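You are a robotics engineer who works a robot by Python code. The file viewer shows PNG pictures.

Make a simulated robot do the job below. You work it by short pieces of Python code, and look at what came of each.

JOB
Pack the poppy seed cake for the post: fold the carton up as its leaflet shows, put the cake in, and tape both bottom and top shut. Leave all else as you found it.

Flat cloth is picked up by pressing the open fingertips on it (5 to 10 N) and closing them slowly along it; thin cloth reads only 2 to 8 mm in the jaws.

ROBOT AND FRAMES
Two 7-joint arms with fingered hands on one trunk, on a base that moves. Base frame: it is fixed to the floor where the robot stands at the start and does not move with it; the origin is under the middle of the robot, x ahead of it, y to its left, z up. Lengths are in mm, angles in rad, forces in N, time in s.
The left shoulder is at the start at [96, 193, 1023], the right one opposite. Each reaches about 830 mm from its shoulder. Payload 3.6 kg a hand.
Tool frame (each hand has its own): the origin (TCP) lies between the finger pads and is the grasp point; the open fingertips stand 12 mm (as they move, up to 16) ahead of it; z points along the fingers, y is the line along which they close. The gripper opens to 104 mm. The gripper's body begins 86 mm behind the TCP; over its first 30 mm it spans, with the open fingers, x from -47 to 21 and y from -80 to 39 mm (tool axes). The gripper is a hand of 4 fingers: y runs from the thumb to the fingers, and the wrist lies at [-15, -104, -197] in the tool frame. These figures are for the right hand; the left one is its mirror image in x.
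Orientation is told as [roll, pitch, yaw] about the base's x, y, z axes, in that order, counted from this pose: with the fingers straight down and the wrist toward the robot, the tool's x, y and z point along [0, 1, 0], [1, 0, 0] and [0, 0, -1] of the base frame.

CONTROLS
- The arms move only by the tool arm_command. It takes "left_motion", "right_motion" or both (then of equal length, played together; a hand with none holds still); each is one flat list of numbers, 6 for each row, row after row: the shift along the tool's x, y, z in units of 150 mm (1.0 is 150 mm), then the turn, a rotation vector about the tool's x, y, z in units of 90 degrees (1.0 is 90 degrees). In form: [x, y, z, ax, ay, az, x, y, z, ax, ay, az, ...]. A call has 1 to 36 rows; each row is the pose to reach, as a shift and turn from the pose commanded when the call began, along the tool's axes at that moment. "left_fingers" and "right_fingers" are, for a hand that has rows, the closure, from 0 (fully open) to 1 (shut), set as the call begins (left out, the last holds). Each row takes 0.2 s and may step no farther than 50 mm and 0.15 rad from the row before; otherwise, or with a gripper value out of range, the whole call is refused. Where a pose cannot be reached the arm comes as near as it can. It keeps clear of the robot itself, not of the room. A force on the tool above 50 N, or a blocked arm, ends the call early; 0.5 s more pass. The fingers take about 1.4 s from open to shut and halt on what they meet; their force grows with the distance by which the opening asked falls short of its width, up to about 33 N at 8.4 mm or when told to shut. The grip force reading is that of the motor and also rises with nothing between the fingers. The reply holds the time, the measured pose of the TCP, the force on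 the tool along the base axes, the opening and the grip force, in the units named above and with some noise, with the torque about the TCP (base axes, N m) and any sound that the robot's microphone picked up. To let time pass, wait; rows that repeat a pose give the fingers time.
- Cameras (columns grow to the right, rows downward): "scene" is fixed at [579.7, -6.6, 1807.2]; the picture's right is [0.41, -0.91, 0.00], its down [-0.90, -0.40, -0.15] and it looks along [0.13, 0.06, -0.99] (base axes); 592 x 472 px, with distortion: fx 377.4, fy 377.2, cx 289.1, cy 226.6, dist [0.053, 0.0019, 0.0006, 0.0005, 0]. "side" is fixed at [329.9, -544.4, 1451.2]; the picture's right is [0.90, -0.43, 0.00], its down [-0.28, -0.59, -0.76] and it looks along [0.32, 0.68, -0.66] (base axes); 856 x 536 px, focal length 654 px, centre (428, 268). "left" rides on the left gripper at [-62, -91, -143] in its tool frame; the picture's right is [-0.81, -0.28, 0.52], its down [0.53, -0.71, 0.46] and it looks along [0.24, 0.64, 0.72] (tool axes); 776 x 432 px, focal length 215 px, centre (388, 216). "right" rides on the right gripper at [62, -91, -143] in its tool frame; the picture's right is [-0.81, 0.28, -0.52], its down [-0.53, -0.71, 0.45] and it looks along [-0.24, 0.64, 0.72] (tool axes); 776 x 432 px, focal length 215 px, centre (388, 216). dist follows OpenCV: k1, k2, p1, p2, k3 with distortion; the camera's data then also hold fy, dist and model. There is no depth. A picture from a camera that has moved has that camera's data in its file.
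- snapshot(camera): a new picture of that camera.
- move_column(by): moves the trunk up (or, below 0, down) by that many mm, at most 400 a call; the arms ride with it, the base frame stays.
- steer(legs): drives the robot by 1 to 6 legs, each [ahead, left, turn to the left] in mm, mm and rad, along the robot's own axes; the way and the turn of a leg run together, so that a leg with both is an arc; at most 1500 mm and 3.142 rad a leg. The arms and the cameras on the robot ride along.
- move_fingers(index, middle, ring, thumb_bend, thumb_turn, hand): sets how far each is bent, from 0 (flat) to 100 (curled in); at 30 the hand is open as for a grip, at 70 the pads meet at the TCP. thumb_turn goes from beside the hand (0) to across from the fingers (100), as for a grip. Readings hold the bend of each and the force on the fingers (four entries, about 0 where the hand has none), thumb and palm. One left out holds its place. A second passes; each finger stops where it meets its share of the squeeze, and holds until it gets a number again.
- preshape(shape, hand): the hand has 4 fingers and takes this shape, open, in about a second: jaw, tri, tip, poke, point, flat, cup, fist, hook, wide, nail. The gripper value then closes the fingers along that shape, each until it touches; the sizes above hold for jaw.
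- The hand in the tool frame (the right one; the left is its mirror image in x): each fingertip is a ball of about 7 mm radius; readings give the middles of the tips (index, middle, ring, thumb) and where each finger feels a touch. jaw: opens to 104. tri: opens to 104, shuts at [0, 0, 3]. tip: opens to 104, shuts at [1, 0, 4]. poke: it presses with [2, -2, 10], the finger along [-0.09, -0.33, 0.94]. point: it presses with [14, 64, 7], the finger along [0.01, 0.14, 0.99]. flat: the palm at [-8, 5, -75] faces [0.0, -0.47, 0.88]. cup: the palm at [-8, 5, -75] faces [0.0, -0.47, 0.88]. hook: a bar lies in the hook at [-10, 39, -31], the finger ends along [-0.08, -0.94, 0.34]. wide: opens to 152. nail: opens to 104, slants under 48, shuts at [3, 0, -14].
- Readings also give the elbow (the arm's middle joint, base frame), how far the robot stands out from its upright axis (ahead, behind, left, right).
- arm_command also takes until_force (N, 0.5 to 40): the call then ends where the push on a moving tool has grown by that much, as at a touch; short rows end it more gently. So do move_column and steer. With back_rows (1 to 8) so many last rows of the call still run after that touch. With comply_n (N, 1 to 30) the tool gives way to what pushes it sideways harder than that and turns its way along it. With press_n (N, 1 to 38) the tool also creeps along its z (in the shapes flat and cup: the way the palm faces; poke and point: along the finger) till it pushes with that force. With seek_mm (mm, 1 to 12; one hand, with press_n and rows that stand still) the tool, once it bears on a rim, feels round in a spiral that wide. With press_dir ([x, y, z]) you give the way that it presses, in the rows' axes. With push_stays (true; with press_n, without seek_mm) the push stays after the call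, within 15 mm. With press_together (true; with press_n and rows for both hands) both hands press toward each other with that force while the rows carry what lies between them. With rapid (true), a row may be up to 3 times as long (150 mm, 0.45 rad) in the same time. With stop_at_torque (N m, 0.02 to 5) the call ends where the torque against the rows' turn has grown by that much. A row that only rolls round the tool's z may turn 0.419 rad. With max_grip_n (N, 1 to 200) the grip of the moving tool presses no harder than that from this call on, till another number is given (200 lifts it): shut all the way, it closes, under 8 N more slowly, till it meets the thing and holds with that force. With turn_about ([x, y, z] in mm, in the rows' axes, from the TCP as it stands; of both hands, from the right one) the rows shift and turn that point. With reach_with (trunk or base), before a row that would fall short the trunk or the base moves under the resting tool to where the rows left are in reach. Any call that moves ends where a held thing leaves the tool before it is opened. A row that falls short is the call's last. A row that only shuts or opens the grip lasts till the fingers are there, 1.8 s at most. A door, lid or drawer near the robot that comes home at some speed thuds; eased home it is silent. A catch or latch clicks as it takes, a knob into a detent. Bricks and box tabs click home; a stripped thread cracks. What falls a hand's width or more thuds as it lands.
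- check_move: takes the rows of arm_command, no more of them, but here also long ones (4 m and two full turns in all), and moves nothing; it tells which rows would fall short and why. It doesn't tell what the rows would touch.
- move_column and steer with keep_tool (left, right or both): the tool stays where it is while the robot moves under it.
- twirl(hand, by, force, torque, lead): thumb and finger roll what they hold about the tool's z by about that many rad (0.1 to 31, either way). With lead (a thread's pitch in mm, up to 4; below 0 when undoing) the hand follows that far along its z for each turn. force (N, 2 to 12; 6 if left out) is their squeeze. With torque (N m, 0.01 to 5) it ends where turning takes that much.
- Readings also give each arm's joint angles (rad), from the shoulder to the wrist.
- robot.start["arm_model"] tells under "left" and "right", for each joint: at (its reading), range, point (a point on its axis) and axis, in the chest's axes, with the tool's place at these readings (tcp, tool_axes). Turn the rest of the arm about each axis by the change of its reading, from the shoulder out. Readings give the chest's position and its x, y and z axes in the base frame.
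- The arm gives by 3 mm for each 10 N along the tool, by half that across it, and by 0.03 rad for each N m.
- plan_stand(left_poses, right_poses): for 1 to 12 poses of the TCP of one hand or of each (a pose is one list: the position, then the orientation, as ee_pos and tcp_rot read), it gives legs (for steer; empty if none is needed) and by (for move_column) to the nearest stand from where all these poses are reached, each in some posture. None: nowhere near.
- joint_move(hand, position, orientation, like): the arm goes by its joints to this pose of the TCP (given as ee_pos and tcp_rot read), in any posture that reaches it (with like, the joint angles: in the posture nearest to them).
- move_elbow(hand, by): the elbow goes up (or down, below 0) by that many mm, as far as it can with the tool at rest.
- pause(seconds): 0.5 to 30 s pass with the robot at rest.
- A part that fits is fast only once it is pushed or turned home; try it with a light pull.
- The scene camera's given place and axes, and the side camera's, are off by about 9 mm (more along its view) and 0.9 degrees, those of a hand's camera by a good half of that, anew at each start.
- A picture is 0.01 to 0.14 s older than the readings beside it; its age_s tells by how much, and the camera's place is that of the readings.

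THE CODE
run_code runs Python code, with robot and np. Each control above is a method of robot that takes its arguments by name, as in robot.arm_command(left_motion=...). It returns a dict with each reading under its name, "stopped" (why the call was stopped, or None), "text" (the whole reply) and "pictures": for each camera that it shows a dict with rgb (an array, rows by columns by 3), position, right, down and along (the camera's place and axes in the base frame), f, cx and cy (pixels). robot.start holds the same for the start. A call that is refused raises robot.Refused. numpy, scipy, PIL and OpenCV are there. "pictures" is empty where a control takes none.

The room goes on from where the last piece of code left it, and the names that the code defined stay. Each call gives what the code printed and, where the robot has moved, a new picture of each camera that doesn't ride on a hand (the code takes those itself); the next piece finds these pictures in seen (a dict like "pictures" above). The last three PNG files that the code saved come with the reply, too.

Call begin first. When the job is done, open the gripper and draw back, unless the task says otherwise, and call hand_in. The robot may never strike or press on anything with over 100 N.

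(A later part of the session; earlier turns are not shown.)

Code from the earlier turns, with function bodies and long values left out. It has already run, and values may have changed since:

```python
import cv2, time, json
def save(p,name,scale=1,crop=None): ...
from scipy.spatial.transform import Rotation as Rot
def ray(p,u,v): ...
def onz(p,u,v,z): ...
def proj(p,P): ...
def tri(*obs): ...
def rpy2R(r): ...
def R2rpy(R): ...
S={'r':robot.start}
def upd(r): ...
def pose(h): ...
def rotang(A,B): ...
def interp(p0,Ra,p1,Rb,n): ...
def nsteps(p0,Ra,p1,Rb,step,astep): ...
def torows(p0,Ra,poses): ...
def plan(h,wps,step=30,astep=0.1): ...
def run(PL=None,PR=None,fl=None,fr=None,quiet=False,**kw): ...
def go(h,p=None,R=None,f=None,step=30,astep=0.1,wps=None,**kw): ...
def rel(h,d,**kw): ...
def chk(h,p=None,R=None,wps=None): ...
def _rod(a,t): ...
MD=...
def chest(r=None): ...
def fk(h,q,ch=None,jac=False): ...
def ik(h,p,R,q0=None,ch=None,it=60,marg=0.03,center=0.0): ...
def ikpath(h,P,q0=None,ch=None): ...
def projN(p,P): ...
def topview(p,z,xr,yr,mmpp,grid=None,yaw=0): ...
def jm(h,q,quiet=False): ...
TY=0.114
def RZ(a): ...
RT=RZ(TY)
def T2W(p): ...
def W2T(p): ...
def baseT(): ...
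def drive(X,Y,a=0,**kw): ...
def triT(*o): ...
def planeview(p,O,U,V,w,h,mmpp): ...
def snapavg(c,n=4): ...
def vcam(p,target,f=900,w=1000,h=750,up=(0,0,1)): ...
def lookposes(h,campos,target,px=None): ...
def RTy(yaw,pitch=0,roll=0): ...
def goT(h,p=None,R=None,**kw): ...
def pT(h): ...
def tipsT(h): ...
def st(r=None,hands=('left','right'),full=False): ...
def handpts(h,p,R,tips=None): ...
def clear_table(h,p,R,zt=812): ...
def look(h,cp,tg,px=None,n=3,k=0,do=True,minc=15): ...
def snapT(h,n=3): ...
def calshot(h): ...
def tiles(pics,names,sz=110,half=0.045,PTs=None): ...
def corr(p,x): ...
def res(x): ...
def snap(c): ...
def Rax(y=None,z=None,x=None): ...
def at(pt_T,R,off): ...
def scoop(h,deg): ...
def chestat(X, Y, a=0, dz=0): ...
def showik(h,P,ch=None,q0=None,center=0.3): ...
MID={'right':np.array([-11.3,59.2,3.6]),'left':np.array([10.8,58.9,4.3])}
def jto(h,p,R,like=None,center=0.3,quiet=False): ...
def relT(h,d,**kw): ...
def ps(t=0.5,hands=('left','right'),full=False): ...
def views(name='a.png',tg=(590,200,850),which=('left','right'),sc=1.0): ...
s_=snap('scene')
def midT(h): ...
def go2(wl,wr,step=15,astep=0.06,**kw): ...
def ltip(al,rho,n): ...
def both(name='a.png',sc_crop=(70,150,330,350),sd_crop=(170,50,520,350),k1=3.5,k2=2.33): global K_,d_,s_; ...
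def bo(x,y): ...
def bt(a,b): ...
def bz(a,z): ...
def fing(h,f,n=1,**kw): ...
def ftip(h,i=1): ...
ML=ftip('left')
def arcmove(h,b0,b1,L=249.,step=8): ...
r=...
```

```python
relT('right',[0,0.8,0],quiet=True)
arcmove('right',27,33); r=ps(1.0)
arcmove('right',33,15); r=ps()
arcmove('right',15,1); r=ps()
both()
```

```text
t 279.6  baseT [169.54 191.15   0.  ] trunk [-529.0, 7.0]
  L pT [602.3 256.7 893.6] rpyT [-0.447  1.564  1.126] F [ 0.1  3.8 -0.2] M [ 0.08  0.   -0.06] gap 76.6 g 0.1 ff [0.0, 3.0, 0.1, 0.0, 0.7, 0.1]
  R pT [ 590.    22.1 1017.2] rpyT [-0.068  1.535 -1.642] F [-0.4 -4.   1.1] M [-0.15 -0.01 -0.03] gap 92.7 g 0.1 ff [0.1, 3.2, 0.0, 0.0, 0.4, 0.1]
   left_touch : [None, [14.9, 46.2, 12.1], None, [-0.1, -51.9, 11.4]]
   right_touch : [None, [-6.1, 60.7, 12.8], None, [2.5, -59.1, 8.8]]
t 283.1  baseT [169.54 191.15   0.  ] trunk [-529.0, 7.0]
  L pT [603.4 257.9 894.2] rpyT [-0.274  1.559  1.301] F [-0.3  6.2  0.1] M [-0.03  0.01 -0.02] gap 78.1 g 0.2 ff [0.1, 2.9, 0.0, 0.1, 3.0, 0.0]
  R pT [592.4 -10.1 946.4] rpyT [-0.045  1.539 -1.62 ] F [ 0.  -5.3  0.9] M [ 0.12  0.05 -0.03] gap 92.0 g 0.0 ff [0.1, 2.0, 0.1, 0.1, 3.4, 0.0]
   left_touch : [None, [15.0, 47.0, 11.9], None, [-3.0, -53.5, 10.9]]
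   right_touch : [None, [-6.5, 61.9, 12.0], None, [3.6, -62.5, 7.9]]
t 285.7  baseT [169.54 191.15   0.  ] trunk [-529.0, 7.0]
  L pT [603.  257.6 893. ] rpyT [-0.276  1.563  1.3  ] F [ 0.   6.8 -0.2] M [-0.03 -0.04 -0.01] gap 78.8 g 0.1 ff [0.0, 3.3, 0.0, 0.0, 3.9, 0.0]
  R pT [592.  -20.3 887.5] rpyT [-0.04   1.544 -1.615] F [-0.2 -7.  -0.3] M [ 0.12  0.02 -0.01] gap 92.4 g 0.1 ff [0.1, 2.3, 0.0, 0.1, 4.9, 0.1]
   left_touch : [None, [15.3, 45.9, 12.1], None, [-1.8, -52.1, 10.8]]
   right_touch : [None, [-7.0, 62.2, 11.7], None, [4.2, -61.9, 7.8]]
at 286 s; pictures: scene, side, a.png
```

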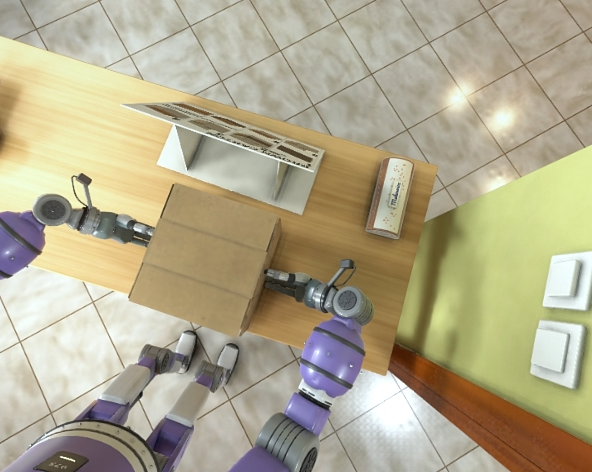

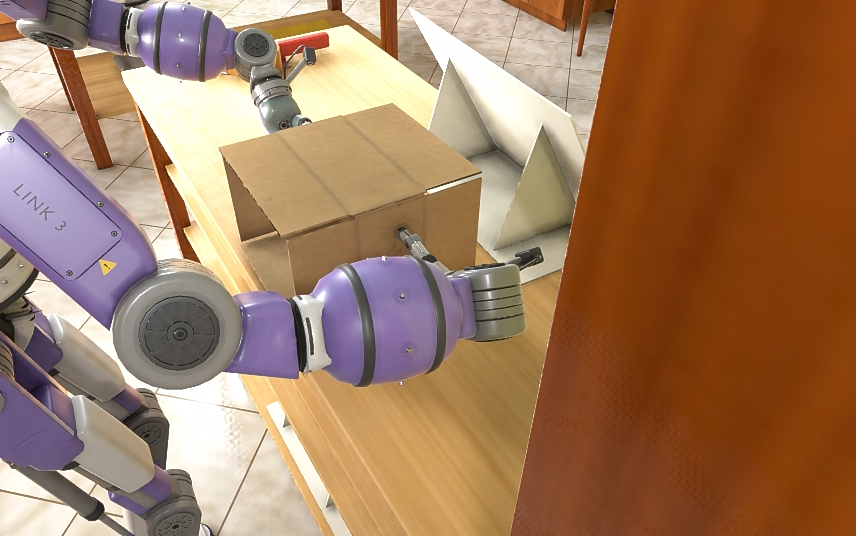

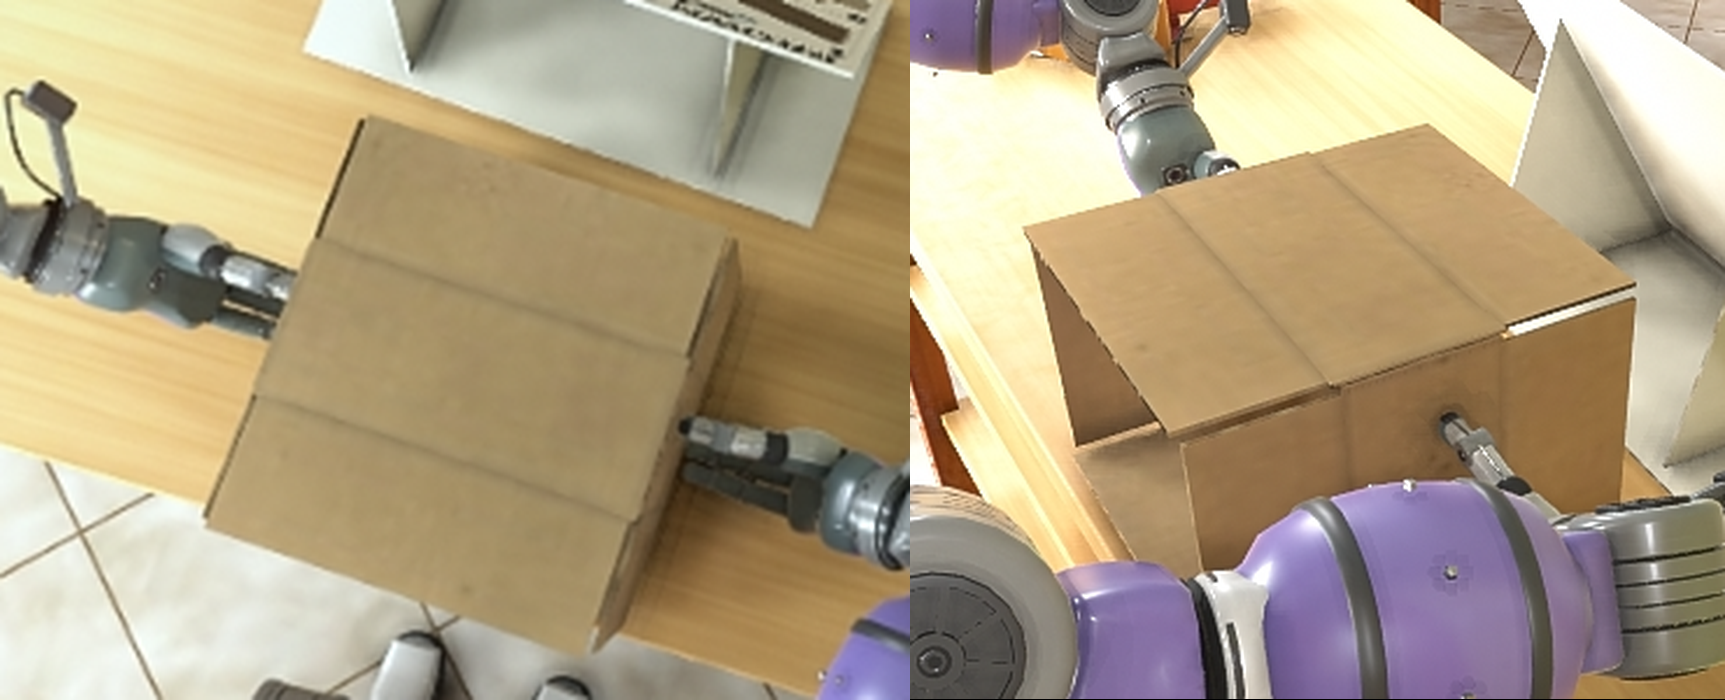

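```python
def rigid(P0,c0,c1,axis,ang):
    Rr=Rot.from_rotvec(T2W(axis)/np.linalg.norm(axis)*ang).as_matrix(); p,R=P0
    return (T2W(c1)+Rr@(p-T2W(c0)),Rr@R)
def path2(wl,wr,step=15,astep=0.06):
    PLs=[];PRs=[]; pl,Rl_=pose('left'); pr,Rr_=pose('right')
    for (p1,R1),(p2,R2) in zip(wl,wr):
        n=max(nsteps(pl,Rl_,p1,R1,step,astep),nsteps(pr,Rr_,p2,R2,step,astep))
        PLs+=interp(pl,Rl_,p1,R1,n); PRs+=interp(pr,Rr_,p2,R2,n); pl,Rl_,pr,Rr_=p1,R1,p2,R2
    return PLs,PRs
def chk2(wl,wr):
    PLs,PRs=path2(wl,wr,50,0.15)
    return robot.check_move(left_motion=torows(*pose('left'),PLs[:36]),right_motion=torows(*pose('right'),PRs[:36]))['text'].split('fingertips')[0]
relT('right',[0,0,-11],step=4,quiet=True); ps()
L0,R0_=pose('left'),pose('right'); c0=np.array([586,118,886.])
seq=[([580,118,950],0),([572,118,980],-15),([570,118,985],-45),([570,118,975],-75),([570,118,960],-90)]
wl=[rigid(L0,c0,c,[0,1,0],np.radians(a)) for c,a in seq]; wr=[rigid(R0_,c0,c,[0,1,0],np.radians(a)) for c,a in seq]
c=chk2(wl,wr); print(c)
showik('left',wl); showik('right',wr)
```

```text
t 289.7  baseT [169.54 191.15   0.  ] trunk [-529.0, 7.0]
  L pT [603.  257.3 893.3] rpyT [-0.14   1.559  1.434] F [0.3 6.3 0.6] M [ 0.04  0.02 -0.06] gap 78.5 g 0.1 ff [0.1, 3.9, 0.1, 0.1, 2.6, 0.0]
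  R pT [590.1 -21.2 876.1] rpyT [-0.04   1.539 -1.616] F [ 0.1 -6.6 -0.3] M [ 0.07  0.02 -0.02] gap 91.0 g 0.0 ff [0.0, 2.5, 0.0, 0.0, 4.1, 0.1]
   left_touch : [None, [15.2, 47.1, 11.6], None, [-1.3, -52.6, 11.2]]
   right_touch : [None, [-7.4, 62.5, 11.6], None, [3.9, -60.3, 7.7]]
every row is in reach
left 
l err 0.0 0.0 q [ 0.68  0.71 -0.76  1.51  1.73 -1.14  1.84] elb [ 320.  571. 1102.] wr [ 581.  453. 1064.]
l err 0.0 0.0 q [ 0.56  0.78 -0.65  1.74  1.61 -1.    1.79] elb [ 289.  590. 1100.] wr [ 544.  453. 1090.]
l err 0.0 0.0 q [ 0.3   0.76 -0.48  1.88  1.5  -0.69  1.36] elb [ 235.  589. 1077.] wr [ 490.  453. 1067.]
l err 0.0 0.0 q [ 0.05  0.42 -0.15  1.79  1.67 -0.74  0.46] elb [ 176.  506. 1018.] wr [ 460.  453. 1006.]
l err 0.0 0.0 q [ 0.03  0.2   0.02  1.65  1.8  -0.92 -0.04] elb [ 169.  445. 1000.] wr [456. 453. 961.]
r err 0.0 0.0 q [ 0.54  0.82 -0.47  1.29  1.8  -1.4   1.52] elb [ 285. -220. 1111.] wr [ 568. -215. 1051.]
r err 0.0 0.0 q [ 0.37  0.87 -0.31  1.51  1.8  -1.25  1.41] elb [ 248. -235. 1110.] wr [ 535. -215. 1074.]
r err 0.0 0.0 q [ 0.14  0.67  0.03  1.6   1.72 -1.12  0.94] elb [ 202. -197. 1063.] wr [ 490. -215. 1048.]
r err 0.0 0.0 q [ 0.12  0.38  0.27  1.48  1.78 -1.19  0.26] elb [ 196. -125. 1020.] wr [ 470. -215.  990.]
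r err 0.0 0.0 q [ 0.18  0.28  0.35  1.32  1.86 -1.3  -0.12] elb [ 212.  -98. 1011.] wr [ 469. -215.  948.]
at 290 s; pictures: scene, side
```

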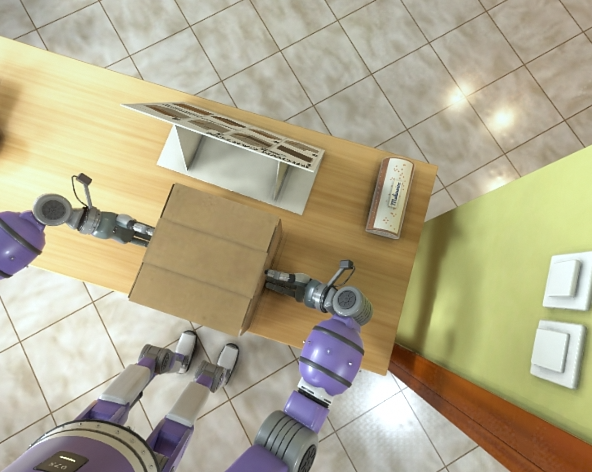

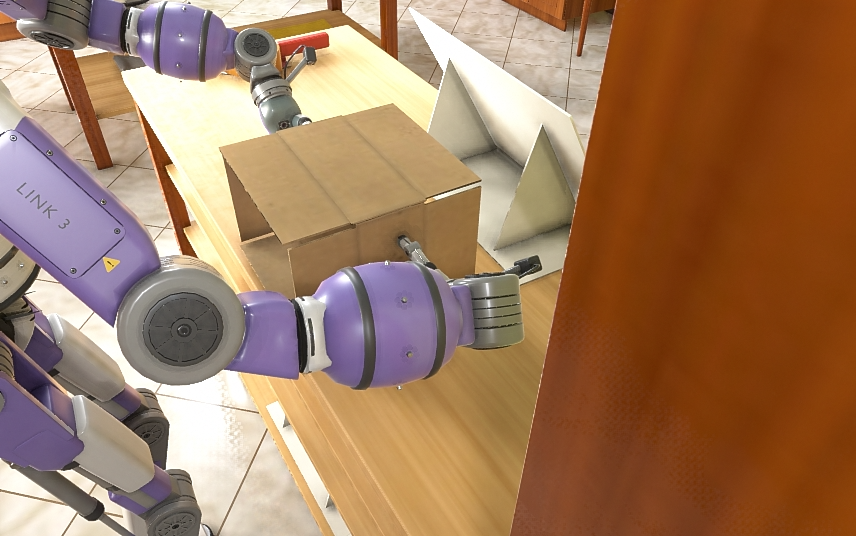

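```python
ax=[0.03,1,0]
wl=[rigid(L0,c0,c,ax,np.radians(a)) for c,a in seq]; wr=[rigid(R0_,c0,c,ax,np.radians(a)) for c,a in seq]
go2(wl[:2],wr[:2],step=12,astep=0.06,quiet=True); r=ps()
if 3<abs(W2T(r['left_mean force'])[1])<14:
    go2(wl[2:],wr[2:],step=12,astep=0.06,quiet=True); r=ps()
both(sd_crop=(170,20,520,320))
```

```text
t 294.9  baseT [169.54 191.15   0.  ] trunk [-529.0, 7.0]
  L pT [586.6 260.  991.4] rpyT [-1.57   1.313  0.001] F [ 0.1  6.6 -0. ] M [ 0.11 -0.02 -0.01] gap 80.0 g 0.0 ff [0.1, 4.2, 0.0, 0.0, 1.8, 0.1]
  R pT [579.4 -19.4 971.6] rpyT [ 1.428  1.309 -0.144] F [-0.1 -6.9 -0.3] M [ 0.03 -0.   -0.03] gap 91.1 g 0.0 ff [0.0, 2.6, 0.1, 0.0, 3.6, 0.1]
   left_touch : [None, [14.8, 47.8, 12.0], None, [-2.4, -53.7, 10.9]]
   right_touch : [None, [-8.0, 63.5, 12.7], None, [5.1, -61.1, 9.3]]
t 300.6  baseT [169.54 191.15   0.  ] trunk [-529.0, 7.0]
  L pT [567.8 257.7 971.8] rpyT [-1.607 -0.002 -0.016] F [ 0.1  6.9 -0.9] M [ 0.04 -0.01 -0.09] gap 76.3 g 0.1 ff [0.0, 3.0, 0.1, 0.0, 4.2, 0.1]
  R pT [577.1 -21.4 970.5] rpyT [ 1.544 -0.002 -0.062] F [-0.3 -6.8 -0.4] M [-0.01 -0.01  0.2 ] gap 93.0 g 0.1 ff [0.0, 1.9, 0.1, 0.1, 5.4, 0.0]
   left_touch : [None, [14.9, 46.8, 12.1], None, [-1.7, -52.7, 11.1]]
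   right_touch : [None, [-6.6, 62.1, 12.6], None, [4.6, -62.5, 7.6]]
at 301 s; pictures: scene, side, a.png
```

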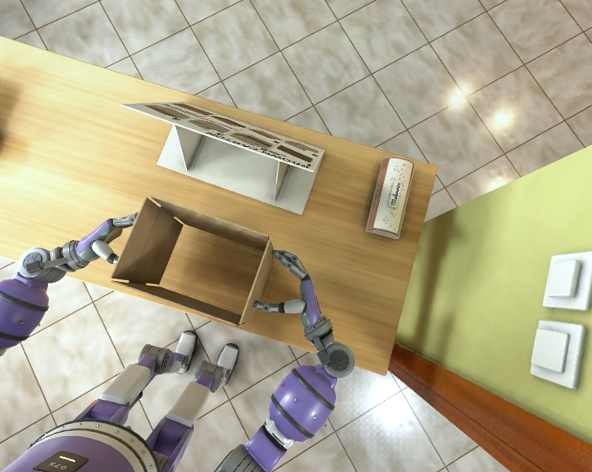

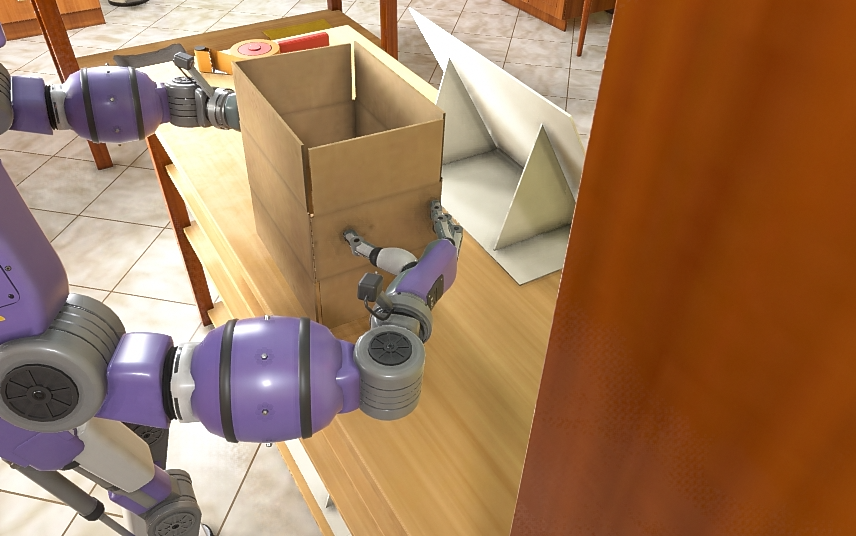

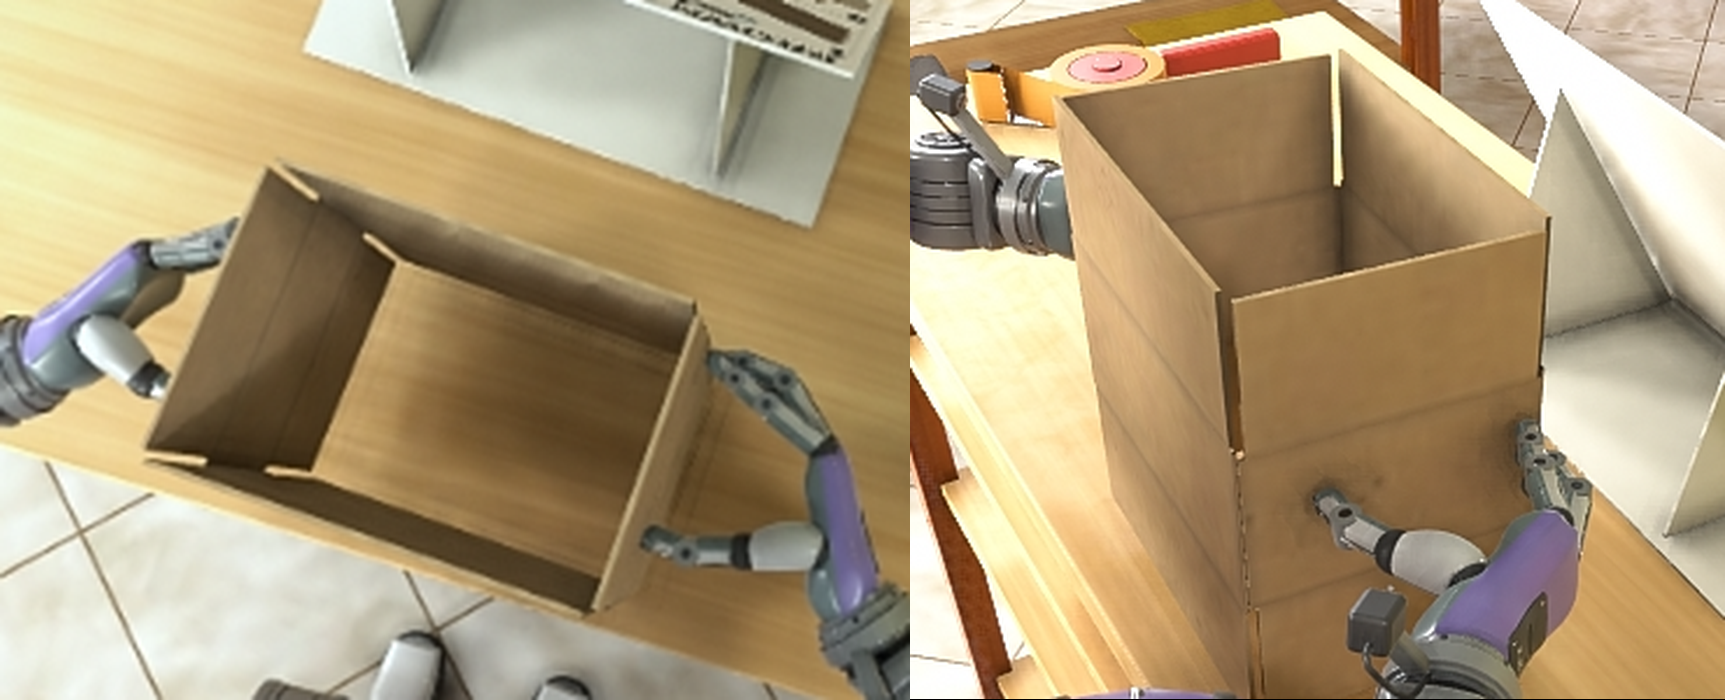

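```python
print(bt((275,164),(1335,54)),bt((145,457),(1056,97)),bt((697,306),(1548,222)),bt((590,613),(1226,295)))
def rel2(dl,dr,**kw):
    return go2([(pose('left')[0]+T2W(dl),pose('left')[1])],[(pose('right')[0]+T2W(dr),pose('right')[1])],**kw)
rel2([0,0,-14],[0,0,-14],step=5,quiet=True); ps()
r=rel2([0,0,-14],[0,0,-14],step=2,until_force=1.5,quiet=True); print(r['stopped']); ps()
```

```text
(array([ 659.7,  236.9, 1083.6]), [1.0, 1.0]) (array([ 490.4,  243.5, 1090.6]), [1.0, 1.0]) (array([ 651.1,  -10.2, 1087.4]), [1.0, 1.0]) (array([ 481.2,   -5.8, 1094.3]), [0.8, 0.8])
t 304.6  baseT [169.54 191.15   0.  ] trunk [-529.0, 7.0]
  L pT [569.  259.  957.7] rpyT [-1.607 -0.003 -0.016] F [ 0.7  6.1 -0.1] M [ 0.04 -0.08  0.11] gap 75.4 g 0.1 ff [0.0, 4.2, 0.0, 0.0, 2.2, 0.0]
  R pT [576.5 -20.4 955.1] rpyT [ 1.543 -0.006 -0.06 ] F [-0.3 -5.9 -0.6] M [ 0.03 -0.01  0.06] gap 91.8 g 0.0 ff [0.0, 2.6, 0.0, 0.1, 4.0, 0.0]
   left_touch : [None, [15.4, 48.0, 12.6], None, [-1.7, -51.4, 9.9]]
   right_touch : [None, [-7.0, 62.0, 12.4], None, [5.8, -62.7, 8.2]]
stopped in row 3 (left hand): the force on the tool changed by as much as was asked; the commanded pose now lies on the row's line, as far along as the tool got
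t 306.2  baseT [169.54 191.15   0.  ] trunk [-530.0, 6.0]
  L pT [568.7 258.4 957.1] rpyT [-1.607 -0.003 -0.016] F [ 0.3  3.2 -0.3] M [0.04 0.02 0.04] gap 75.3 g 0.1 ff [0.0, 2.2, 0.0, 0.0, 1.1, 0.0]
  R pT [576.  -19.9 954.8] rpyT [ 1.543 -0.004 -0.061] F [-0.1 -3.1 -0.1] M [-0.02 -0.03  0.03] gap 93.1 g 0.1 ff [0.0, 1.1, 0.0, 0.0, 2.2, 0.0]
   left_touch : [None, [15.8, 46.8, 12.7], None, [-1.5, -52.1, 9.3]]
   right_touch : [None, [-6.2, 62.0, 11.9], None, [3.9, -61.1, 8.8]]
at 306 s; pictures: scene, side
```

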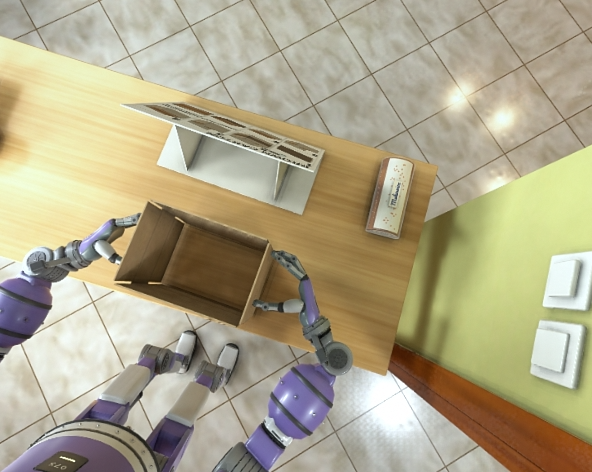

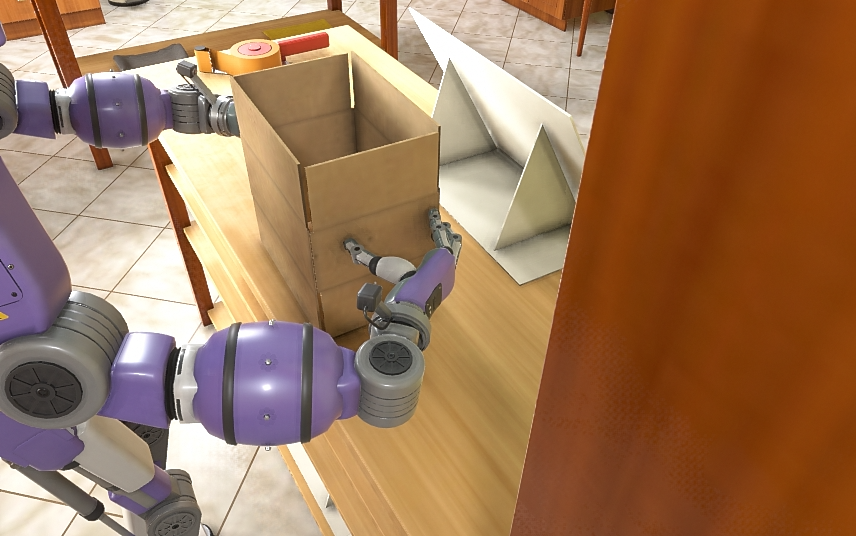

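```python
L0,R0_=pose('left'),pose('right'); cc_=np.array([655,115,800.])
go2([rigid(L0,cc_,cc_,ax,-0.035)],[rigid(R0_,cc_,cc_,ax,-0.035)],step=2,quiet=True); ps()
rel2([0,6,0],[0,-6,0],step=1.5,quiet=True)
rel2([0,30,0],[0,-30,0],step=8,quiet=True); ps(2)
both(sd_crop=(170,20,520,320))
```

```text
t 310.2  baseT [169.54 191.15   0.  ] trunk [-530.0, 6.0]
  L pT [562.5 259.2 955.7] rpyT [-1.607 -0.034 -0.017] F [0.7 4.9 1.5] M [ 0.02  0.05 -0.07] gap 77.8 g 0.1 ff [0.1, 1.7, 0.1, 0.0, 2.8, 0.0]
  R pT [571.2 -21.4 951.8] rpyT [ 1.55  -0.032 -0.061] F [ 0.1 -4.8  1.6] M [0.01 0.13 0.3 ] gap 93.9 g 0.1 ff [0.0, 0.1, 0.0, 0.0, 5.0, 0.0]
   left_touch : [None, [16.0, 46.2, 12.5], None, [-0.2, -53.3, 10.5]]
   right_touch : [None, None, None, [5.6, -61.8, 9.5]]
t 315.0  baseT [169.54 191.15   0.  ] trunk [-530.0, 6.0]
  L pT [562.1 294.4 955.5] rpyT [-1.605 -0.037 -0.018] F [-0.  -0.1  0.1] M [-0.02  0.02  0.01] gap 76.8 g 0.1 ff [0.0, 0.0, 0.0, 0.0, 0.0, 0.0]
  R pT [570.5 -53.9 952.4] rpyT [ 1.546 -0.034 -0.066] F [-0.2  0.2 -0. ] M [ 0.01 -0.03 -0.01] gap 97.4 g 0.1 ff [0.1, 0.0, 0.0, 0.1, 0.0, 0.0]
at 315 s; pictures: scene, side, a.png
```

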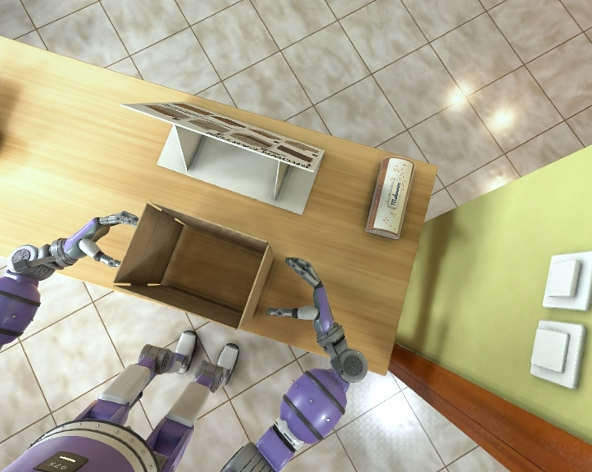

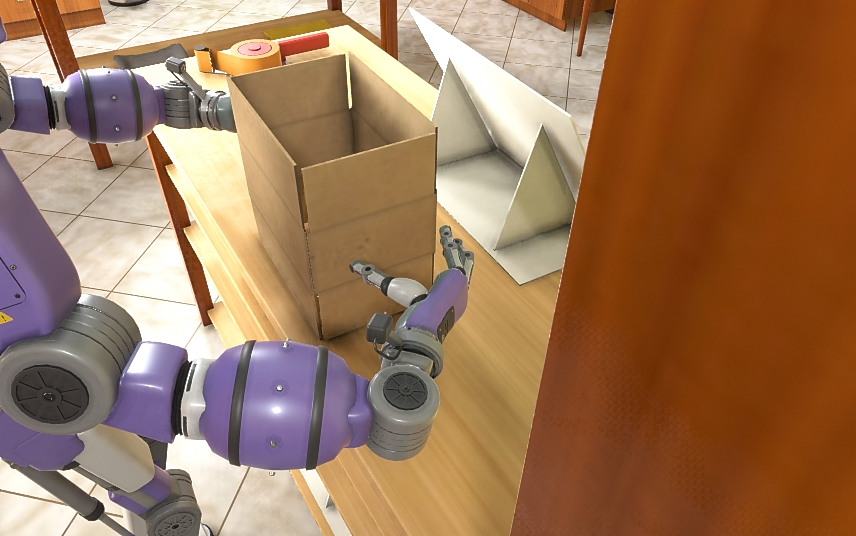

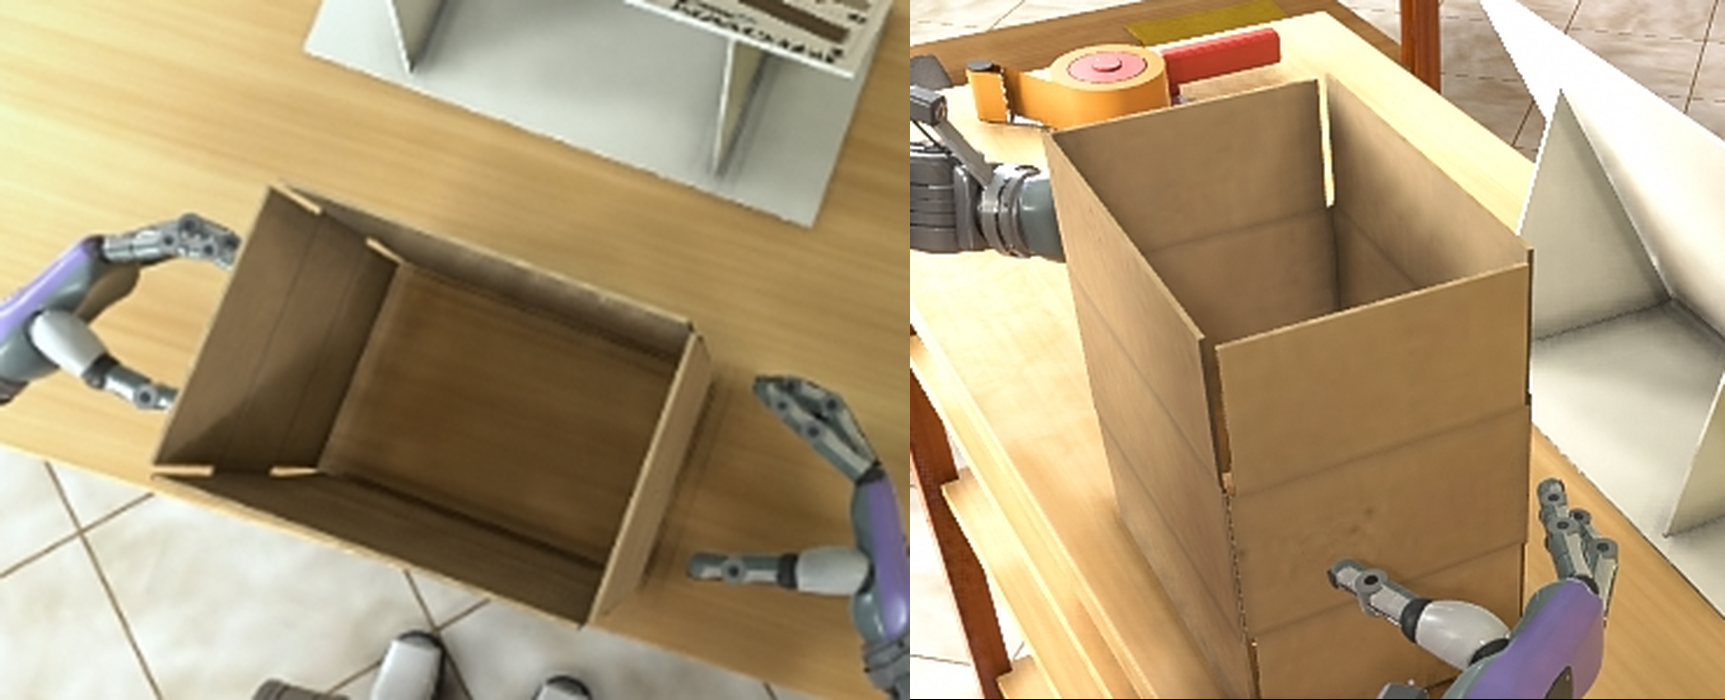

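```python
for nm,a,b in (('Lflap far',(271,187),(1317,80)),('Lflap near',(154,464),(1050,130)),('Rflap far',(698,337),(1526,265)),('Rflap near',(594,620),(1217,348)),('near R',(583,626),(1199,337)),('far R',(692,323),(1531,250)),('far L',(277,183),(1326,81)),('crease farL',(321,213),(1331,206))):
    print(nm,bt(a,b))
save(topview(s_,1070,(430,700),(-50,300),0.35,50,TY),'a.png')
```

```text
Lflap far (array([ 648.5,  241. , 1068.3]), [0.9, 0.9])
Lflap near (array([ 485.2,  246.6, 1071. ]), [1.8, 1.8])
Rflap far (array([ 636.3,  -14.3, 1069.6]), [1.3, 1.3])
Rflap near (array([ 474.4,   -6.3, 1068.9]), [1.5, 1.5])
near R (array([ 469.4,   -1.6, 1073.7]), [2.6, 2.6])
far R (array([ 642.4,   -9.1, 1073.8]), [1.3, 1.3])
far L (array([ 652.3,  238.3, 1067.9]), [0.1, 0.1])
crease farL (array([651.4, 241.1, 984.2]), [0.1, 0.1])
at 315 s; pictures: a.png
```

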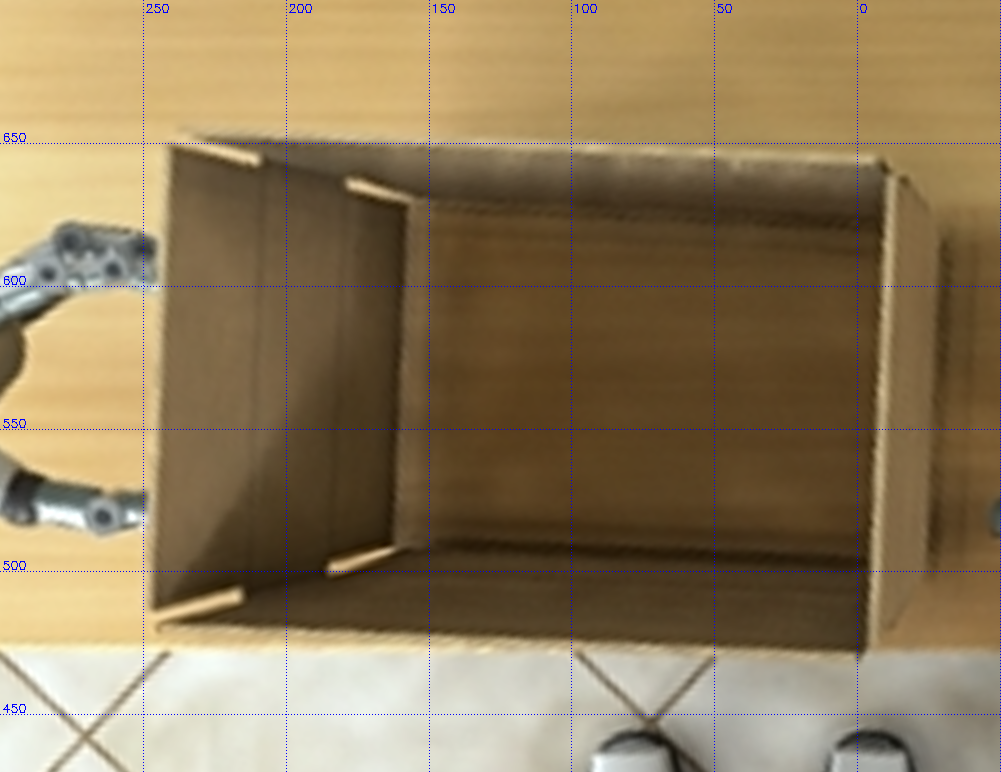

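```python
UG,BG=207.,-31.
def gunframe(d,eps):
    d=np.array([d[0],d[1],0.]); Z=np.array([0,0,1.]); e=np.radians(eps)
    u=np.cos(e)*d+np.sin(e)*Z; b=np.sin(e)*d-np.cos(e)*Z; return u,b,np.cross(u,b)
def gunhand(roller,d,eps):
    u,b,w=gunframe(d,eps); return T2W(np.array(roller)+UG*u+BG*b), RT@np.array([u,-b,-w]).T
def stroke(c,d,ztop,e0=110):
    d3=np.array([d[0],d[1],0]); c=np.array([c[0],c[1],0.]); K=[(-165,-52,e0),(-140,-52,e0),(-140,0,e0-5),(-125,12,95),(-60,12,85),(30,12,65),(125,12,45),(140,0,42),(140,-52,42),(145,-55,65)]
    return [gunhand(c+s*d3+np.array([0,0,ztop+z]),d,e) for s,z,e in K]
def segd(p,a,b):
    t=np.clip((p-a)@(b-a)/((b-a)@(b-a)),0,1); return np.linalg.norm(p-a-t*(b-a))
def evalpath(h,P,ch,base,q0):
    q=q0; worst=9; cl=1e9; m=MD[h]; Q=[]
    ta=np.array([base[0],base[1],800.]); tb=ch[0]
    for p,R in P:
        q,e,a,pts=ik(h,p,R,q,ch,it=30,center=0.3)
        if e>2 or a>0.02: return -1,0,None
        mg=np.minimum(q-m['rg'][:,0],m['rg'][:,1]-q); mg[3]=min(q[3]-0.5,m['rg'][3,1]-q[3]); worst=min(worst,mg.min()); Q.append((q,pts))
        for x,r_ in ((pts[3],60),((pts[3]+pts[5])/2,80),(pts[5],62),(p,30)): cl=min(cl,segd(x,ta,tb)-r_-130)
    return worst,cl,Q
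t0=time.time(); res_=[]
for ang in (0,15,30,45):
  a=np.radians(ang); d=(-np.cos(a),np.sin(a))
  for dz in (0,70,140):
    ch=chestat(0,0,0,dz)
    for X in (400,450,500,550):
        for Y in (-250,-150,-50,50):
            w_,cl,Q=evalpath('right',stroke((X,Y),d,988),ch,(0,0),[0.8,0.5,0,1.2,1.5,-0.8,0])
            if w_>0: res_.append((round(w_,2),round(cl),ang,dz,X,Y))
print(time.time()-t0)
for ang in (0,15,30,45):
    print(sorted([r for r in res_ if r[2]==ang and r[1]>15],reverse=True)[:6])
```

```text
30.30761194229126
[(np.float64(0.14), 60, 0, 70, 400, -250), (np.float64(0.09), 38, 0, 140, 400, -250)]
[]
[]
[]
at 315 s; pictures: none, as the robot has not moved
```

```python
for ang,dz,X,Y in ((0,70,450,-100),(30,70,500,-100),(45,70,500,-150)):
    a=np.radians(ang); d=(-np.cos(a),np.sin(a)); print(ang,dz,X,Y)
    showik('right',stroke((X,Y),d,988),chestat(0,0,0,dz),[0.8,0.5,0,1.2,1.5,-0.8,0])
```

```text
0 70 450 -100
r err 0.0 0.0 q [ 1.41  0.28 -0.2   0.8   1.52 -1.1   0.67] elb [ 326. -272. 1100.] wr [ 612. -297. 1142.]
r err 0.0 0.0 q [ 1.3   0.34 -0.22  1.03  1.53 -1.08  0.8 ] elb [ 306. -289. 1073.] wr [ 587. -297. 1142.]
r err 0.0 0.0 q [ 1.31  0.39 -0.24  1.21  1.53 -1.06  0.91] elb [ 303. -305. 1079.] wr [ 569. -297. 1193.]
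r err 0.0 0.0 q [ 1.16  0.45 -0.18  1.51  1.53 -0.99  0.91] elb [ 272. -322. 1048.] wr [ 519. -297. 1198.]
r err 0.0 0.0 q [ 0.85  0.53 -0.04  1.96  1.53 -0.89  0.93] elb [ 201. -348. 1003.] wr [ 420. -297. 1185.]
r err 0.0 0.0 q [ 0.31  0.42  0.29  2.45  1.74 -0.84  0.54] elb [  60. -328.  949.] wr [ 272. -297. 1143.]
r err 29.2 0.124 q [-0.24  0.19  0.45  2.48  2.44 -1.16 -0.51] elb [-103. -263.  969.] wr [ 173. -309. 1045.]
r err 24.5 0.098 q [-0.44  0.26  0.4   2.48  2.57 -1.17 -0.81] elb [-147. -284. 1008.] wr [ 142. -304. 1026.]
r err 0.0 0.0 q [-0.46  0.05  0.45  2.47  2.38 -1.31 -0.73] elb [-161. -220. 1004.] wr [ 118. -297. 1010.]
r err 18.0 0.089 q [-0.3   0.41  0.36  2.48  2.33 -0.87 -0.27] elb [-103. -327.  995.] wr [ 181. -307. 1050.]
30 70 500 -100
r err 0.0 0.0 q [ 1.14  0.46 -0.12  1.25  1.14 -0.78  1.22] elb [ 269. -327. 1048.] wr [ 541. -352. 1142.]
r err 0.0 0.0 q [ 1.06  0.48 -0.12  1.4   1.08 -0.78  1.34] elb [ 251. -333. 1034.] wr [ 520. -339. 1142.]
r err 0.0 0.0 q [ 1.1   0.5  -0.12  1.53  0.99 -0.84  1.44] elb [ 256. -340. 1044.] wr [ 504. -330. 1193.]
r err 0.0 0.0 q [ 0.99  0.49 -0.07  1.78  0.88 -0.81  1.45] elb [ 234. -338. 1021.] wr [ 461. -305. 1198.]
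r err 0.0 0.0 q [ 0.76  0.41 -0.02  2.17  0.66 -0.84  1.49] elb [ 185. -317.  976.] wr [ 375. -256. 1185.]
r err 19.4 0.093 q [ 0.39  0.46 -0.24  2.48  0.18 -0.41  1.55] elb [  85. -324.  949.] wr [ 277. -189. 1119.]
r err 29.6 0.165 q [-0.21  0.11 -0.52  2.48 -0.55  0.28  1.32] elb [-100. -211.  959.] wr [ 154.  -90. 1027.]
r err 22.1 0.124 q [-0.35  0.06 -0.52  2.48 -0.7   0.4   1.34] elb [-137. -197.  983.] wr [ 127.  -85. 1018.]
r err 1.8 0.01 q [-0.41  0.13 -0.47  2.48 -0.7   0.38  1.37] elb [-150. -221.  994.] wr [ 115. -103. 1006.]
r err 25.6 0.14 q [-0.17  0.14 -0.44  2.48 -0.71  0.06  1.84] elb [ -88. -224.  954.] wr [ 168. -110. 1025.]
45 70 500 -150
r err 0.0 0.0 q [ 0.93  0.52  0.12  1.49  0.88 -0.81  1.46] elb [ 219. -349. 1017.] wr [ 475. -404. 1142.]
r err 0.0 0.0 q [ 0.87  0.47  0.16  1.62  0.81 -0.86  1.5 ] elb [ 209. -337. 1001.] wr [ 457. -386. 1142.]
r err 0.0 0.0 q [ 0.93  0.46  0.18  1.74  0.73 -0.96  1.55] elb [ 222. -337. 1010.] wr [ 444. -373. 1193.]
r err 0.0 0.0 q [ 0.85  0.42  0.18  1.95  0.63 -0.94  1.53] elb [ 206. -324.  992.] wr [ 409. -338. 1198.]
r err 0.0 0.0 q [ 0.67  0.32  0.12  2.3   0.41 -0.95  1.56] elb [ 163. -295.  957.] wr [ 339. -268. 1185.]
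r err 26.3 0.119 q [ 0.32  0.24 -0.24  2.48 -0.28 -0.45  1.66] elb [  62. -261.  926.] wr [ 267. -165. 1106.]
r err 17.8 0.097 q [-0.34 -0.23 -0.58  2.48 -0.91  0.24  1.32] elb [-126. -106.  990.] wr [ 150.  -47. 1053.]
r err 9.0 0.05 q [-0.44 -0.22 -0.6   2.48 -0.94  0.32  1.27] elb [-150. -107. 1009.] wr [ 130.  -44. 1046.]
r err 0.0 0.0 q [-0.36 -0.02 -0.59  2.41 -0.23  0.29  0.66] elb [-139. -170.  985.] wr [ 126.  -55. 1010.]
r err 16.4 0.088 q [-0.27 -0.19 -0.5   2.48 -0.25 -0.    1.03] elb [-112. -121.  975.] wr [ 164.  -66. 1046.]
at 315 s; pictures: none, as the robot has not moved
```

```python
for ang,dz,X,Y in ((0,0,415,-50),(30,0,470,-100),(45,0,500,-150),(60,0,520,-200)):
    a=np.radians(ang); d=(-np.cos(a),np.sin(a)); print(ang,dz,X,Y)
    showik('right',stroke((X,Y),d,988)[1:],chestat(0,0,0,dz),[0.8,0.5,0,1.2,1.5,-0.8,0])
```

```text
0 0 415 -50
r err 0.0 0.0 q [ 1.03  0.2  -0.23  0.84  1.53 -0.97  0.58] elb [ 262. -248. 1135.] wr [ 552. -247. 1142.]
r err 0.0 0.0 q [ 0.99  0.27 -0.27  1.11  1.52 -0.94  0.74] elb [ 252. -269. 1128.] wr [ 534. -247. 1193.]
r err 0.0 0.0 q [ 0.83  0.34 -0.25  1.43  1.52 -0.86  0.74] elb [ 216. -289. 1095.] wr [ 484. -247. 1198.]
r err 0.0 0.0 q [ 0.52  0.43 -0.17  1.88  1.5  -0.76  0.74] elb [ 137. -317. 1052.] wr [ 385. -247. 1185.]
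r err 0.0 0.0 q [-0.04  0.34  0.04  2.34  1.73 -0.73  0.19] elb [ -17. -299. 1015.] wr [ 237. -247. 1143.]
r err 0.1 0.0 q [-0.61  0.07  0.21  2.48  2.18 -1.12 -0.7 ] elb [-185. -222. 1063.] wr [ 102. -247. 1084.]
r err 0.0 0.0 q [-0.69  0.07  0.2   2.43  2.25 -1.21 -0.87] elb [-204. -219. 1080.] wr [  83. -247. 1062.]
r err 0.0 0.0 q [-0.66  0.07  0.16  2.25  2.27 -1.29 -1.02] elb [-198. -220. 1074.] wr [  83. -247. 1010.]
r err 0.0 0.0 q [-0.54  0.15  0.16  2.43  1.98 -0.94 -0.32] elb [-166. -244. 1053.] wr [ 122. -247. 1076.]
30 0 470 -100
r err 0.0 0.0 q [ 0.8   0.39 -0.1   1.18  1.23 -0.67  1.02] elb [ 205. -310. 1096.] wr [ 490. -339. 1142.]
r err 0.0 0.0 q [ 0.79  0.46 -0.13  1.38  1.11 -0.68  1.21] elb [ 200. -326. 1100.] wr [ 474. -330. 1193.]
r err 0.0 0.0 q [ 0.65  0.47 -0.12  1.64  0.98 -0.61  1.26] elb [ 168. -332. 1078.] wr [ 431. -305. 1198.]
r err 0.0 0.0 q [ 0.39  0.4  -0.07  2.04  0.72 -0.59  1.34] elb [ 104. -313. 1036.] wr [ 345. -256. 1185.]
r err 0.0 0.0 q [-0.04  0.31 -0.2   2.42  0.36 -0.32  1.17] elb [ -20. -281. 1009.] wr [ 217. -182. 1143.]
r err 0.0 0.0 q [-0.43  0.32 -0.53  2.46  0.11  0.2   0.72] elb [-136. -276. 1043.] wr [ 100. -115. 1084.]
r err 0.0 0.0 q [-0.44  0.37 -0.61  2.4   0.23  0.34  0.51] elb [-138. -291. 1049.] wr [  84. -105. 1062.]
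r err 0.0 0.0 q [-0.36  0.46 -0.7   2.22  0.41  0.54  0.37] elb [-112. -315. 1046.] wr [  84. -105. 1010.]
r err 0.0 0.0 q [-0.43  0.25 -0.42  2.42  0.76  0.04  0.41] elb [-137. -257. 1038.] wr [ 118. -125. 1076.]
45 0 500 -150
r err 0.0 0.0 q [ 0.7   0.44  0.05  1.28  0.98 -0.61  1.25] elb [ 180. -326. 1083.] wr [ 457. -386. 1142.]
r err 0.0 0.0 q [ 0.7   0.44  0.08  1.46  0.83 -0.69  1.37] elb [ 180. -328. 1084.] wr [ 444. -373. 1193.]
r err 0.0 0.0 q [ 0.58  0.4   0.09  1.7   0.69 -0.66  1.39] elb [ 155. -316. 1061.] wr [ 409. -338. 1198.]
r err 0.0 0.0 q [ 0.36  0.29  0.06  2.05  0.42 -0.64  1.45] elb [ 100. -283. 1023.] wr [ 339. -268. 1185.]
r err 0.0 0.0 q [ 0.01  0.13 -0.18  2.36 -0.11 -0.38  1.41] elb [  -7. -228.  998.] wr [ 235. -164. 1143.]
r err 0.0 0.0 q [-0.39 -0.06 -0.47  2.34 -0.24  0.15  0.84] elb [-129. -162. 1029.] wr [ 139.  -68. 1084.]
r err 0.0 0.0 q [-0.4   0.01 -0.55  2.27  0.09  0.27  0.45] elb [-133. -181. 1029.] wr [ 126.  -55. 1062.]
r err 0.0 0.0 q [-0.31  0.16 -0.62  2.1   0.45  0.49  0.18] elb [-108. -225. 1019.] wr [ 126.  -55. 1010.]
r err 0.0 0.0 q [-0.39 -0.12 -0.37  2.31  0.71 -0.    0.21] elb [-126. -143. 1029.] wr [ 153.  -83. 1076.]
60 0 520 -200
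r err 0.0 0.0 q [ 0.61  0.35  0.32  1.4   0.65 -0.65  1.4 ] elb [ 161. -309. 1061.] wr [ 417. -417. 1142.]
r err 0.0 0.0 q [ 0.63  0.34  0.32  1.57  0.53 -0.76  1.46] elb [ 168. -305. 1064.] wr [ 409. -401. 1193.]
r err 0.0 0.0 q [ 0.54  0.29  0.28  1.77  0.4  -0.72  1.48] elb [ 147. -290. 1045.] wr [ 383. -358. 1198.]
r err 0.0 0.0 q [ 0.36  0.19  0.15  2.06  0.09 -0.67  1.59] elb [ 100. -256. 1016.] wr [ 334. -273. 1185.]
r err 0.0 0.0 q [ 0.09  0.04 -0.2   2.27 -0.66 -0.46  1.77] elb [  17. -199.  996.] wr [ 260. -145. 1143.]
r err 0.0 0.0 q [-0.24 -0.27 -0.44  2.16  0.41  0.21  0.01] elb [ -82.  -97. 1024.] wr [ 193.  -28. 1084.]
r err 0.0 0.0 q [-0.07  0.04 -0.7   2.09  1.08  0.57 -0.59] elb [ -40. -185.  999.] wr [ 183.  -11. 1062.]
r err 0.0 0.0 q [ 0.07  0.21 -0.87  1.93  1.15  0.86 -0.5 ] elb [   1. -236.  998.] wr [ 183.  -11. 1010.]
r err 0.0 0.0 q [ 0.08  0.23 -0.74  2.15  1.68  0.84 -0.62] elb [   7. -245. 1000.] wr [ 203.  -45. 1076.]
at 315 s; pictures: none, as the robot has not moved
```

```python
rel2([0,50,10],[0,-50,10],step=20,quiet=True)
fing('left',0.0,3)
for h in ('left','right'):
    r=upd(robot.move_fingers(hand=h,thumb_turn=0,thumb_bend=10)); print(r[h+'_fingertips'],r[h+'_bend'])
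BOX=dict(c=np.array([561.2,116.7]),yaw=-0.041)
def B2T(bx,by,z):
    c,s=np.cos(BOX['yaw']),np.sin(BOX['yaw']); return np.array([BOX['c'][0]+c*bx-s*by,BOX['c'][1]+s*bx+c*by,z])
def BR(R): return RZ(BOX['yaw'])@R
def sflap(h,phi,rho,deg,zh=983.5,n=9.5):
    s=1 if h=='left' else -1; a=np.radians(phi)
    return at(B2T(0,s*(126-rho*np.sin(a)+n*np.cos(a)),zh+rho*np.cos(a)+n*np.sin(a)),BR(scoop(h,deg)),MID[h])
FS=[(0,66,80),(30,66,70),(60,66,60),(90,66,52),(120,64,46)]
for h in ('left','right'): showik(h,[sflap(h,*x) for x in FS],q0=[0.6,0.8,-0.6,1.6,1.6,-1.2,1.8])
```

```text
[[-6.3, 58.0, 3.4], [11.3, 59.2, 4.4], [27.8, 60.0, 0.2], [-65.6, -71.3, -23.8]] [31.0, 30.0, 30.0, 7.0, 55.0]
[[6.2, 56.5, 2.6], [-10.4, 59.2, 3.8], [-28.3, 59.5, 0.5], [64.6, -68.5, -21.9]] [31.0, 30.0, 30.0, 19.0, 54.0]
l err 0.0 0.0 q [ 1.11  0.9  -0.98  1.88  1.78 -1.23  2.32] elb [ 358.  614. 1199.] wr [ 570.  422. 1245.]
l err 0.0 0.0 q [ 1.38  0.8  -1.27  1.91  1.68 -1.21  2.55] elb [ 402.  588. 1237.] wr [ 567.  351. 1268.]
l err 0.0 0.0 q [ 1.46  0.62 -1.38  1.87  1.54 -1.3   2.73] elb [ 438.  543. 1244.] wr [ 564.  283. 1267.]
l err 0.0 0.0 q [ 1.4   0.48 -1.37  1.8   1.39 -1.44  2.81] elb [ 452.  502. 1221.] wr [ 562.  235. 1246.]
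l err 0.0 0.0 q [ 1.3   0.4  -1.33  1.74  1.25 -1.55  2.8 ] elb [ 450.  480. 1192.] wr [ 561.  214. 1217.]
r err 0.0 0.0 q [ 0.82  1.21 -0.66  1.8   1.97 -1.33  2.01] elb [ 274. -286. 1221.] wr [ 545. -188. 1246.]
r err 0.0 0.0 q [ 1.17  1.17 -1.03  1.92  1.82 -1.29  2.26] elb [ 309. -278. 1244.] wr [ 548. -117. 1268.]
r err 0.0 0.0 q [ 1.39  1.04 -1.3   1.97  1.66 -1.3   2.49] elb [ 350. -257. 1256.] wr [ 551.  -49. 1267.]
r err 0.0 0.0 q [ 1.4   0.92 -1.38  1.96  1.5  -1.36  2.62] elb [ 379. -232. 1246.] wr [ 553.   -1. 1246.]
r err 0.0 0.0 q [ 1.31  0.85 -1.35  1.93  1.36 -1.44  2.66] elb [ 387. -217. 1223.] wr [ 554.   20. 1217.]
at 323 s; pictures: scene, side
```

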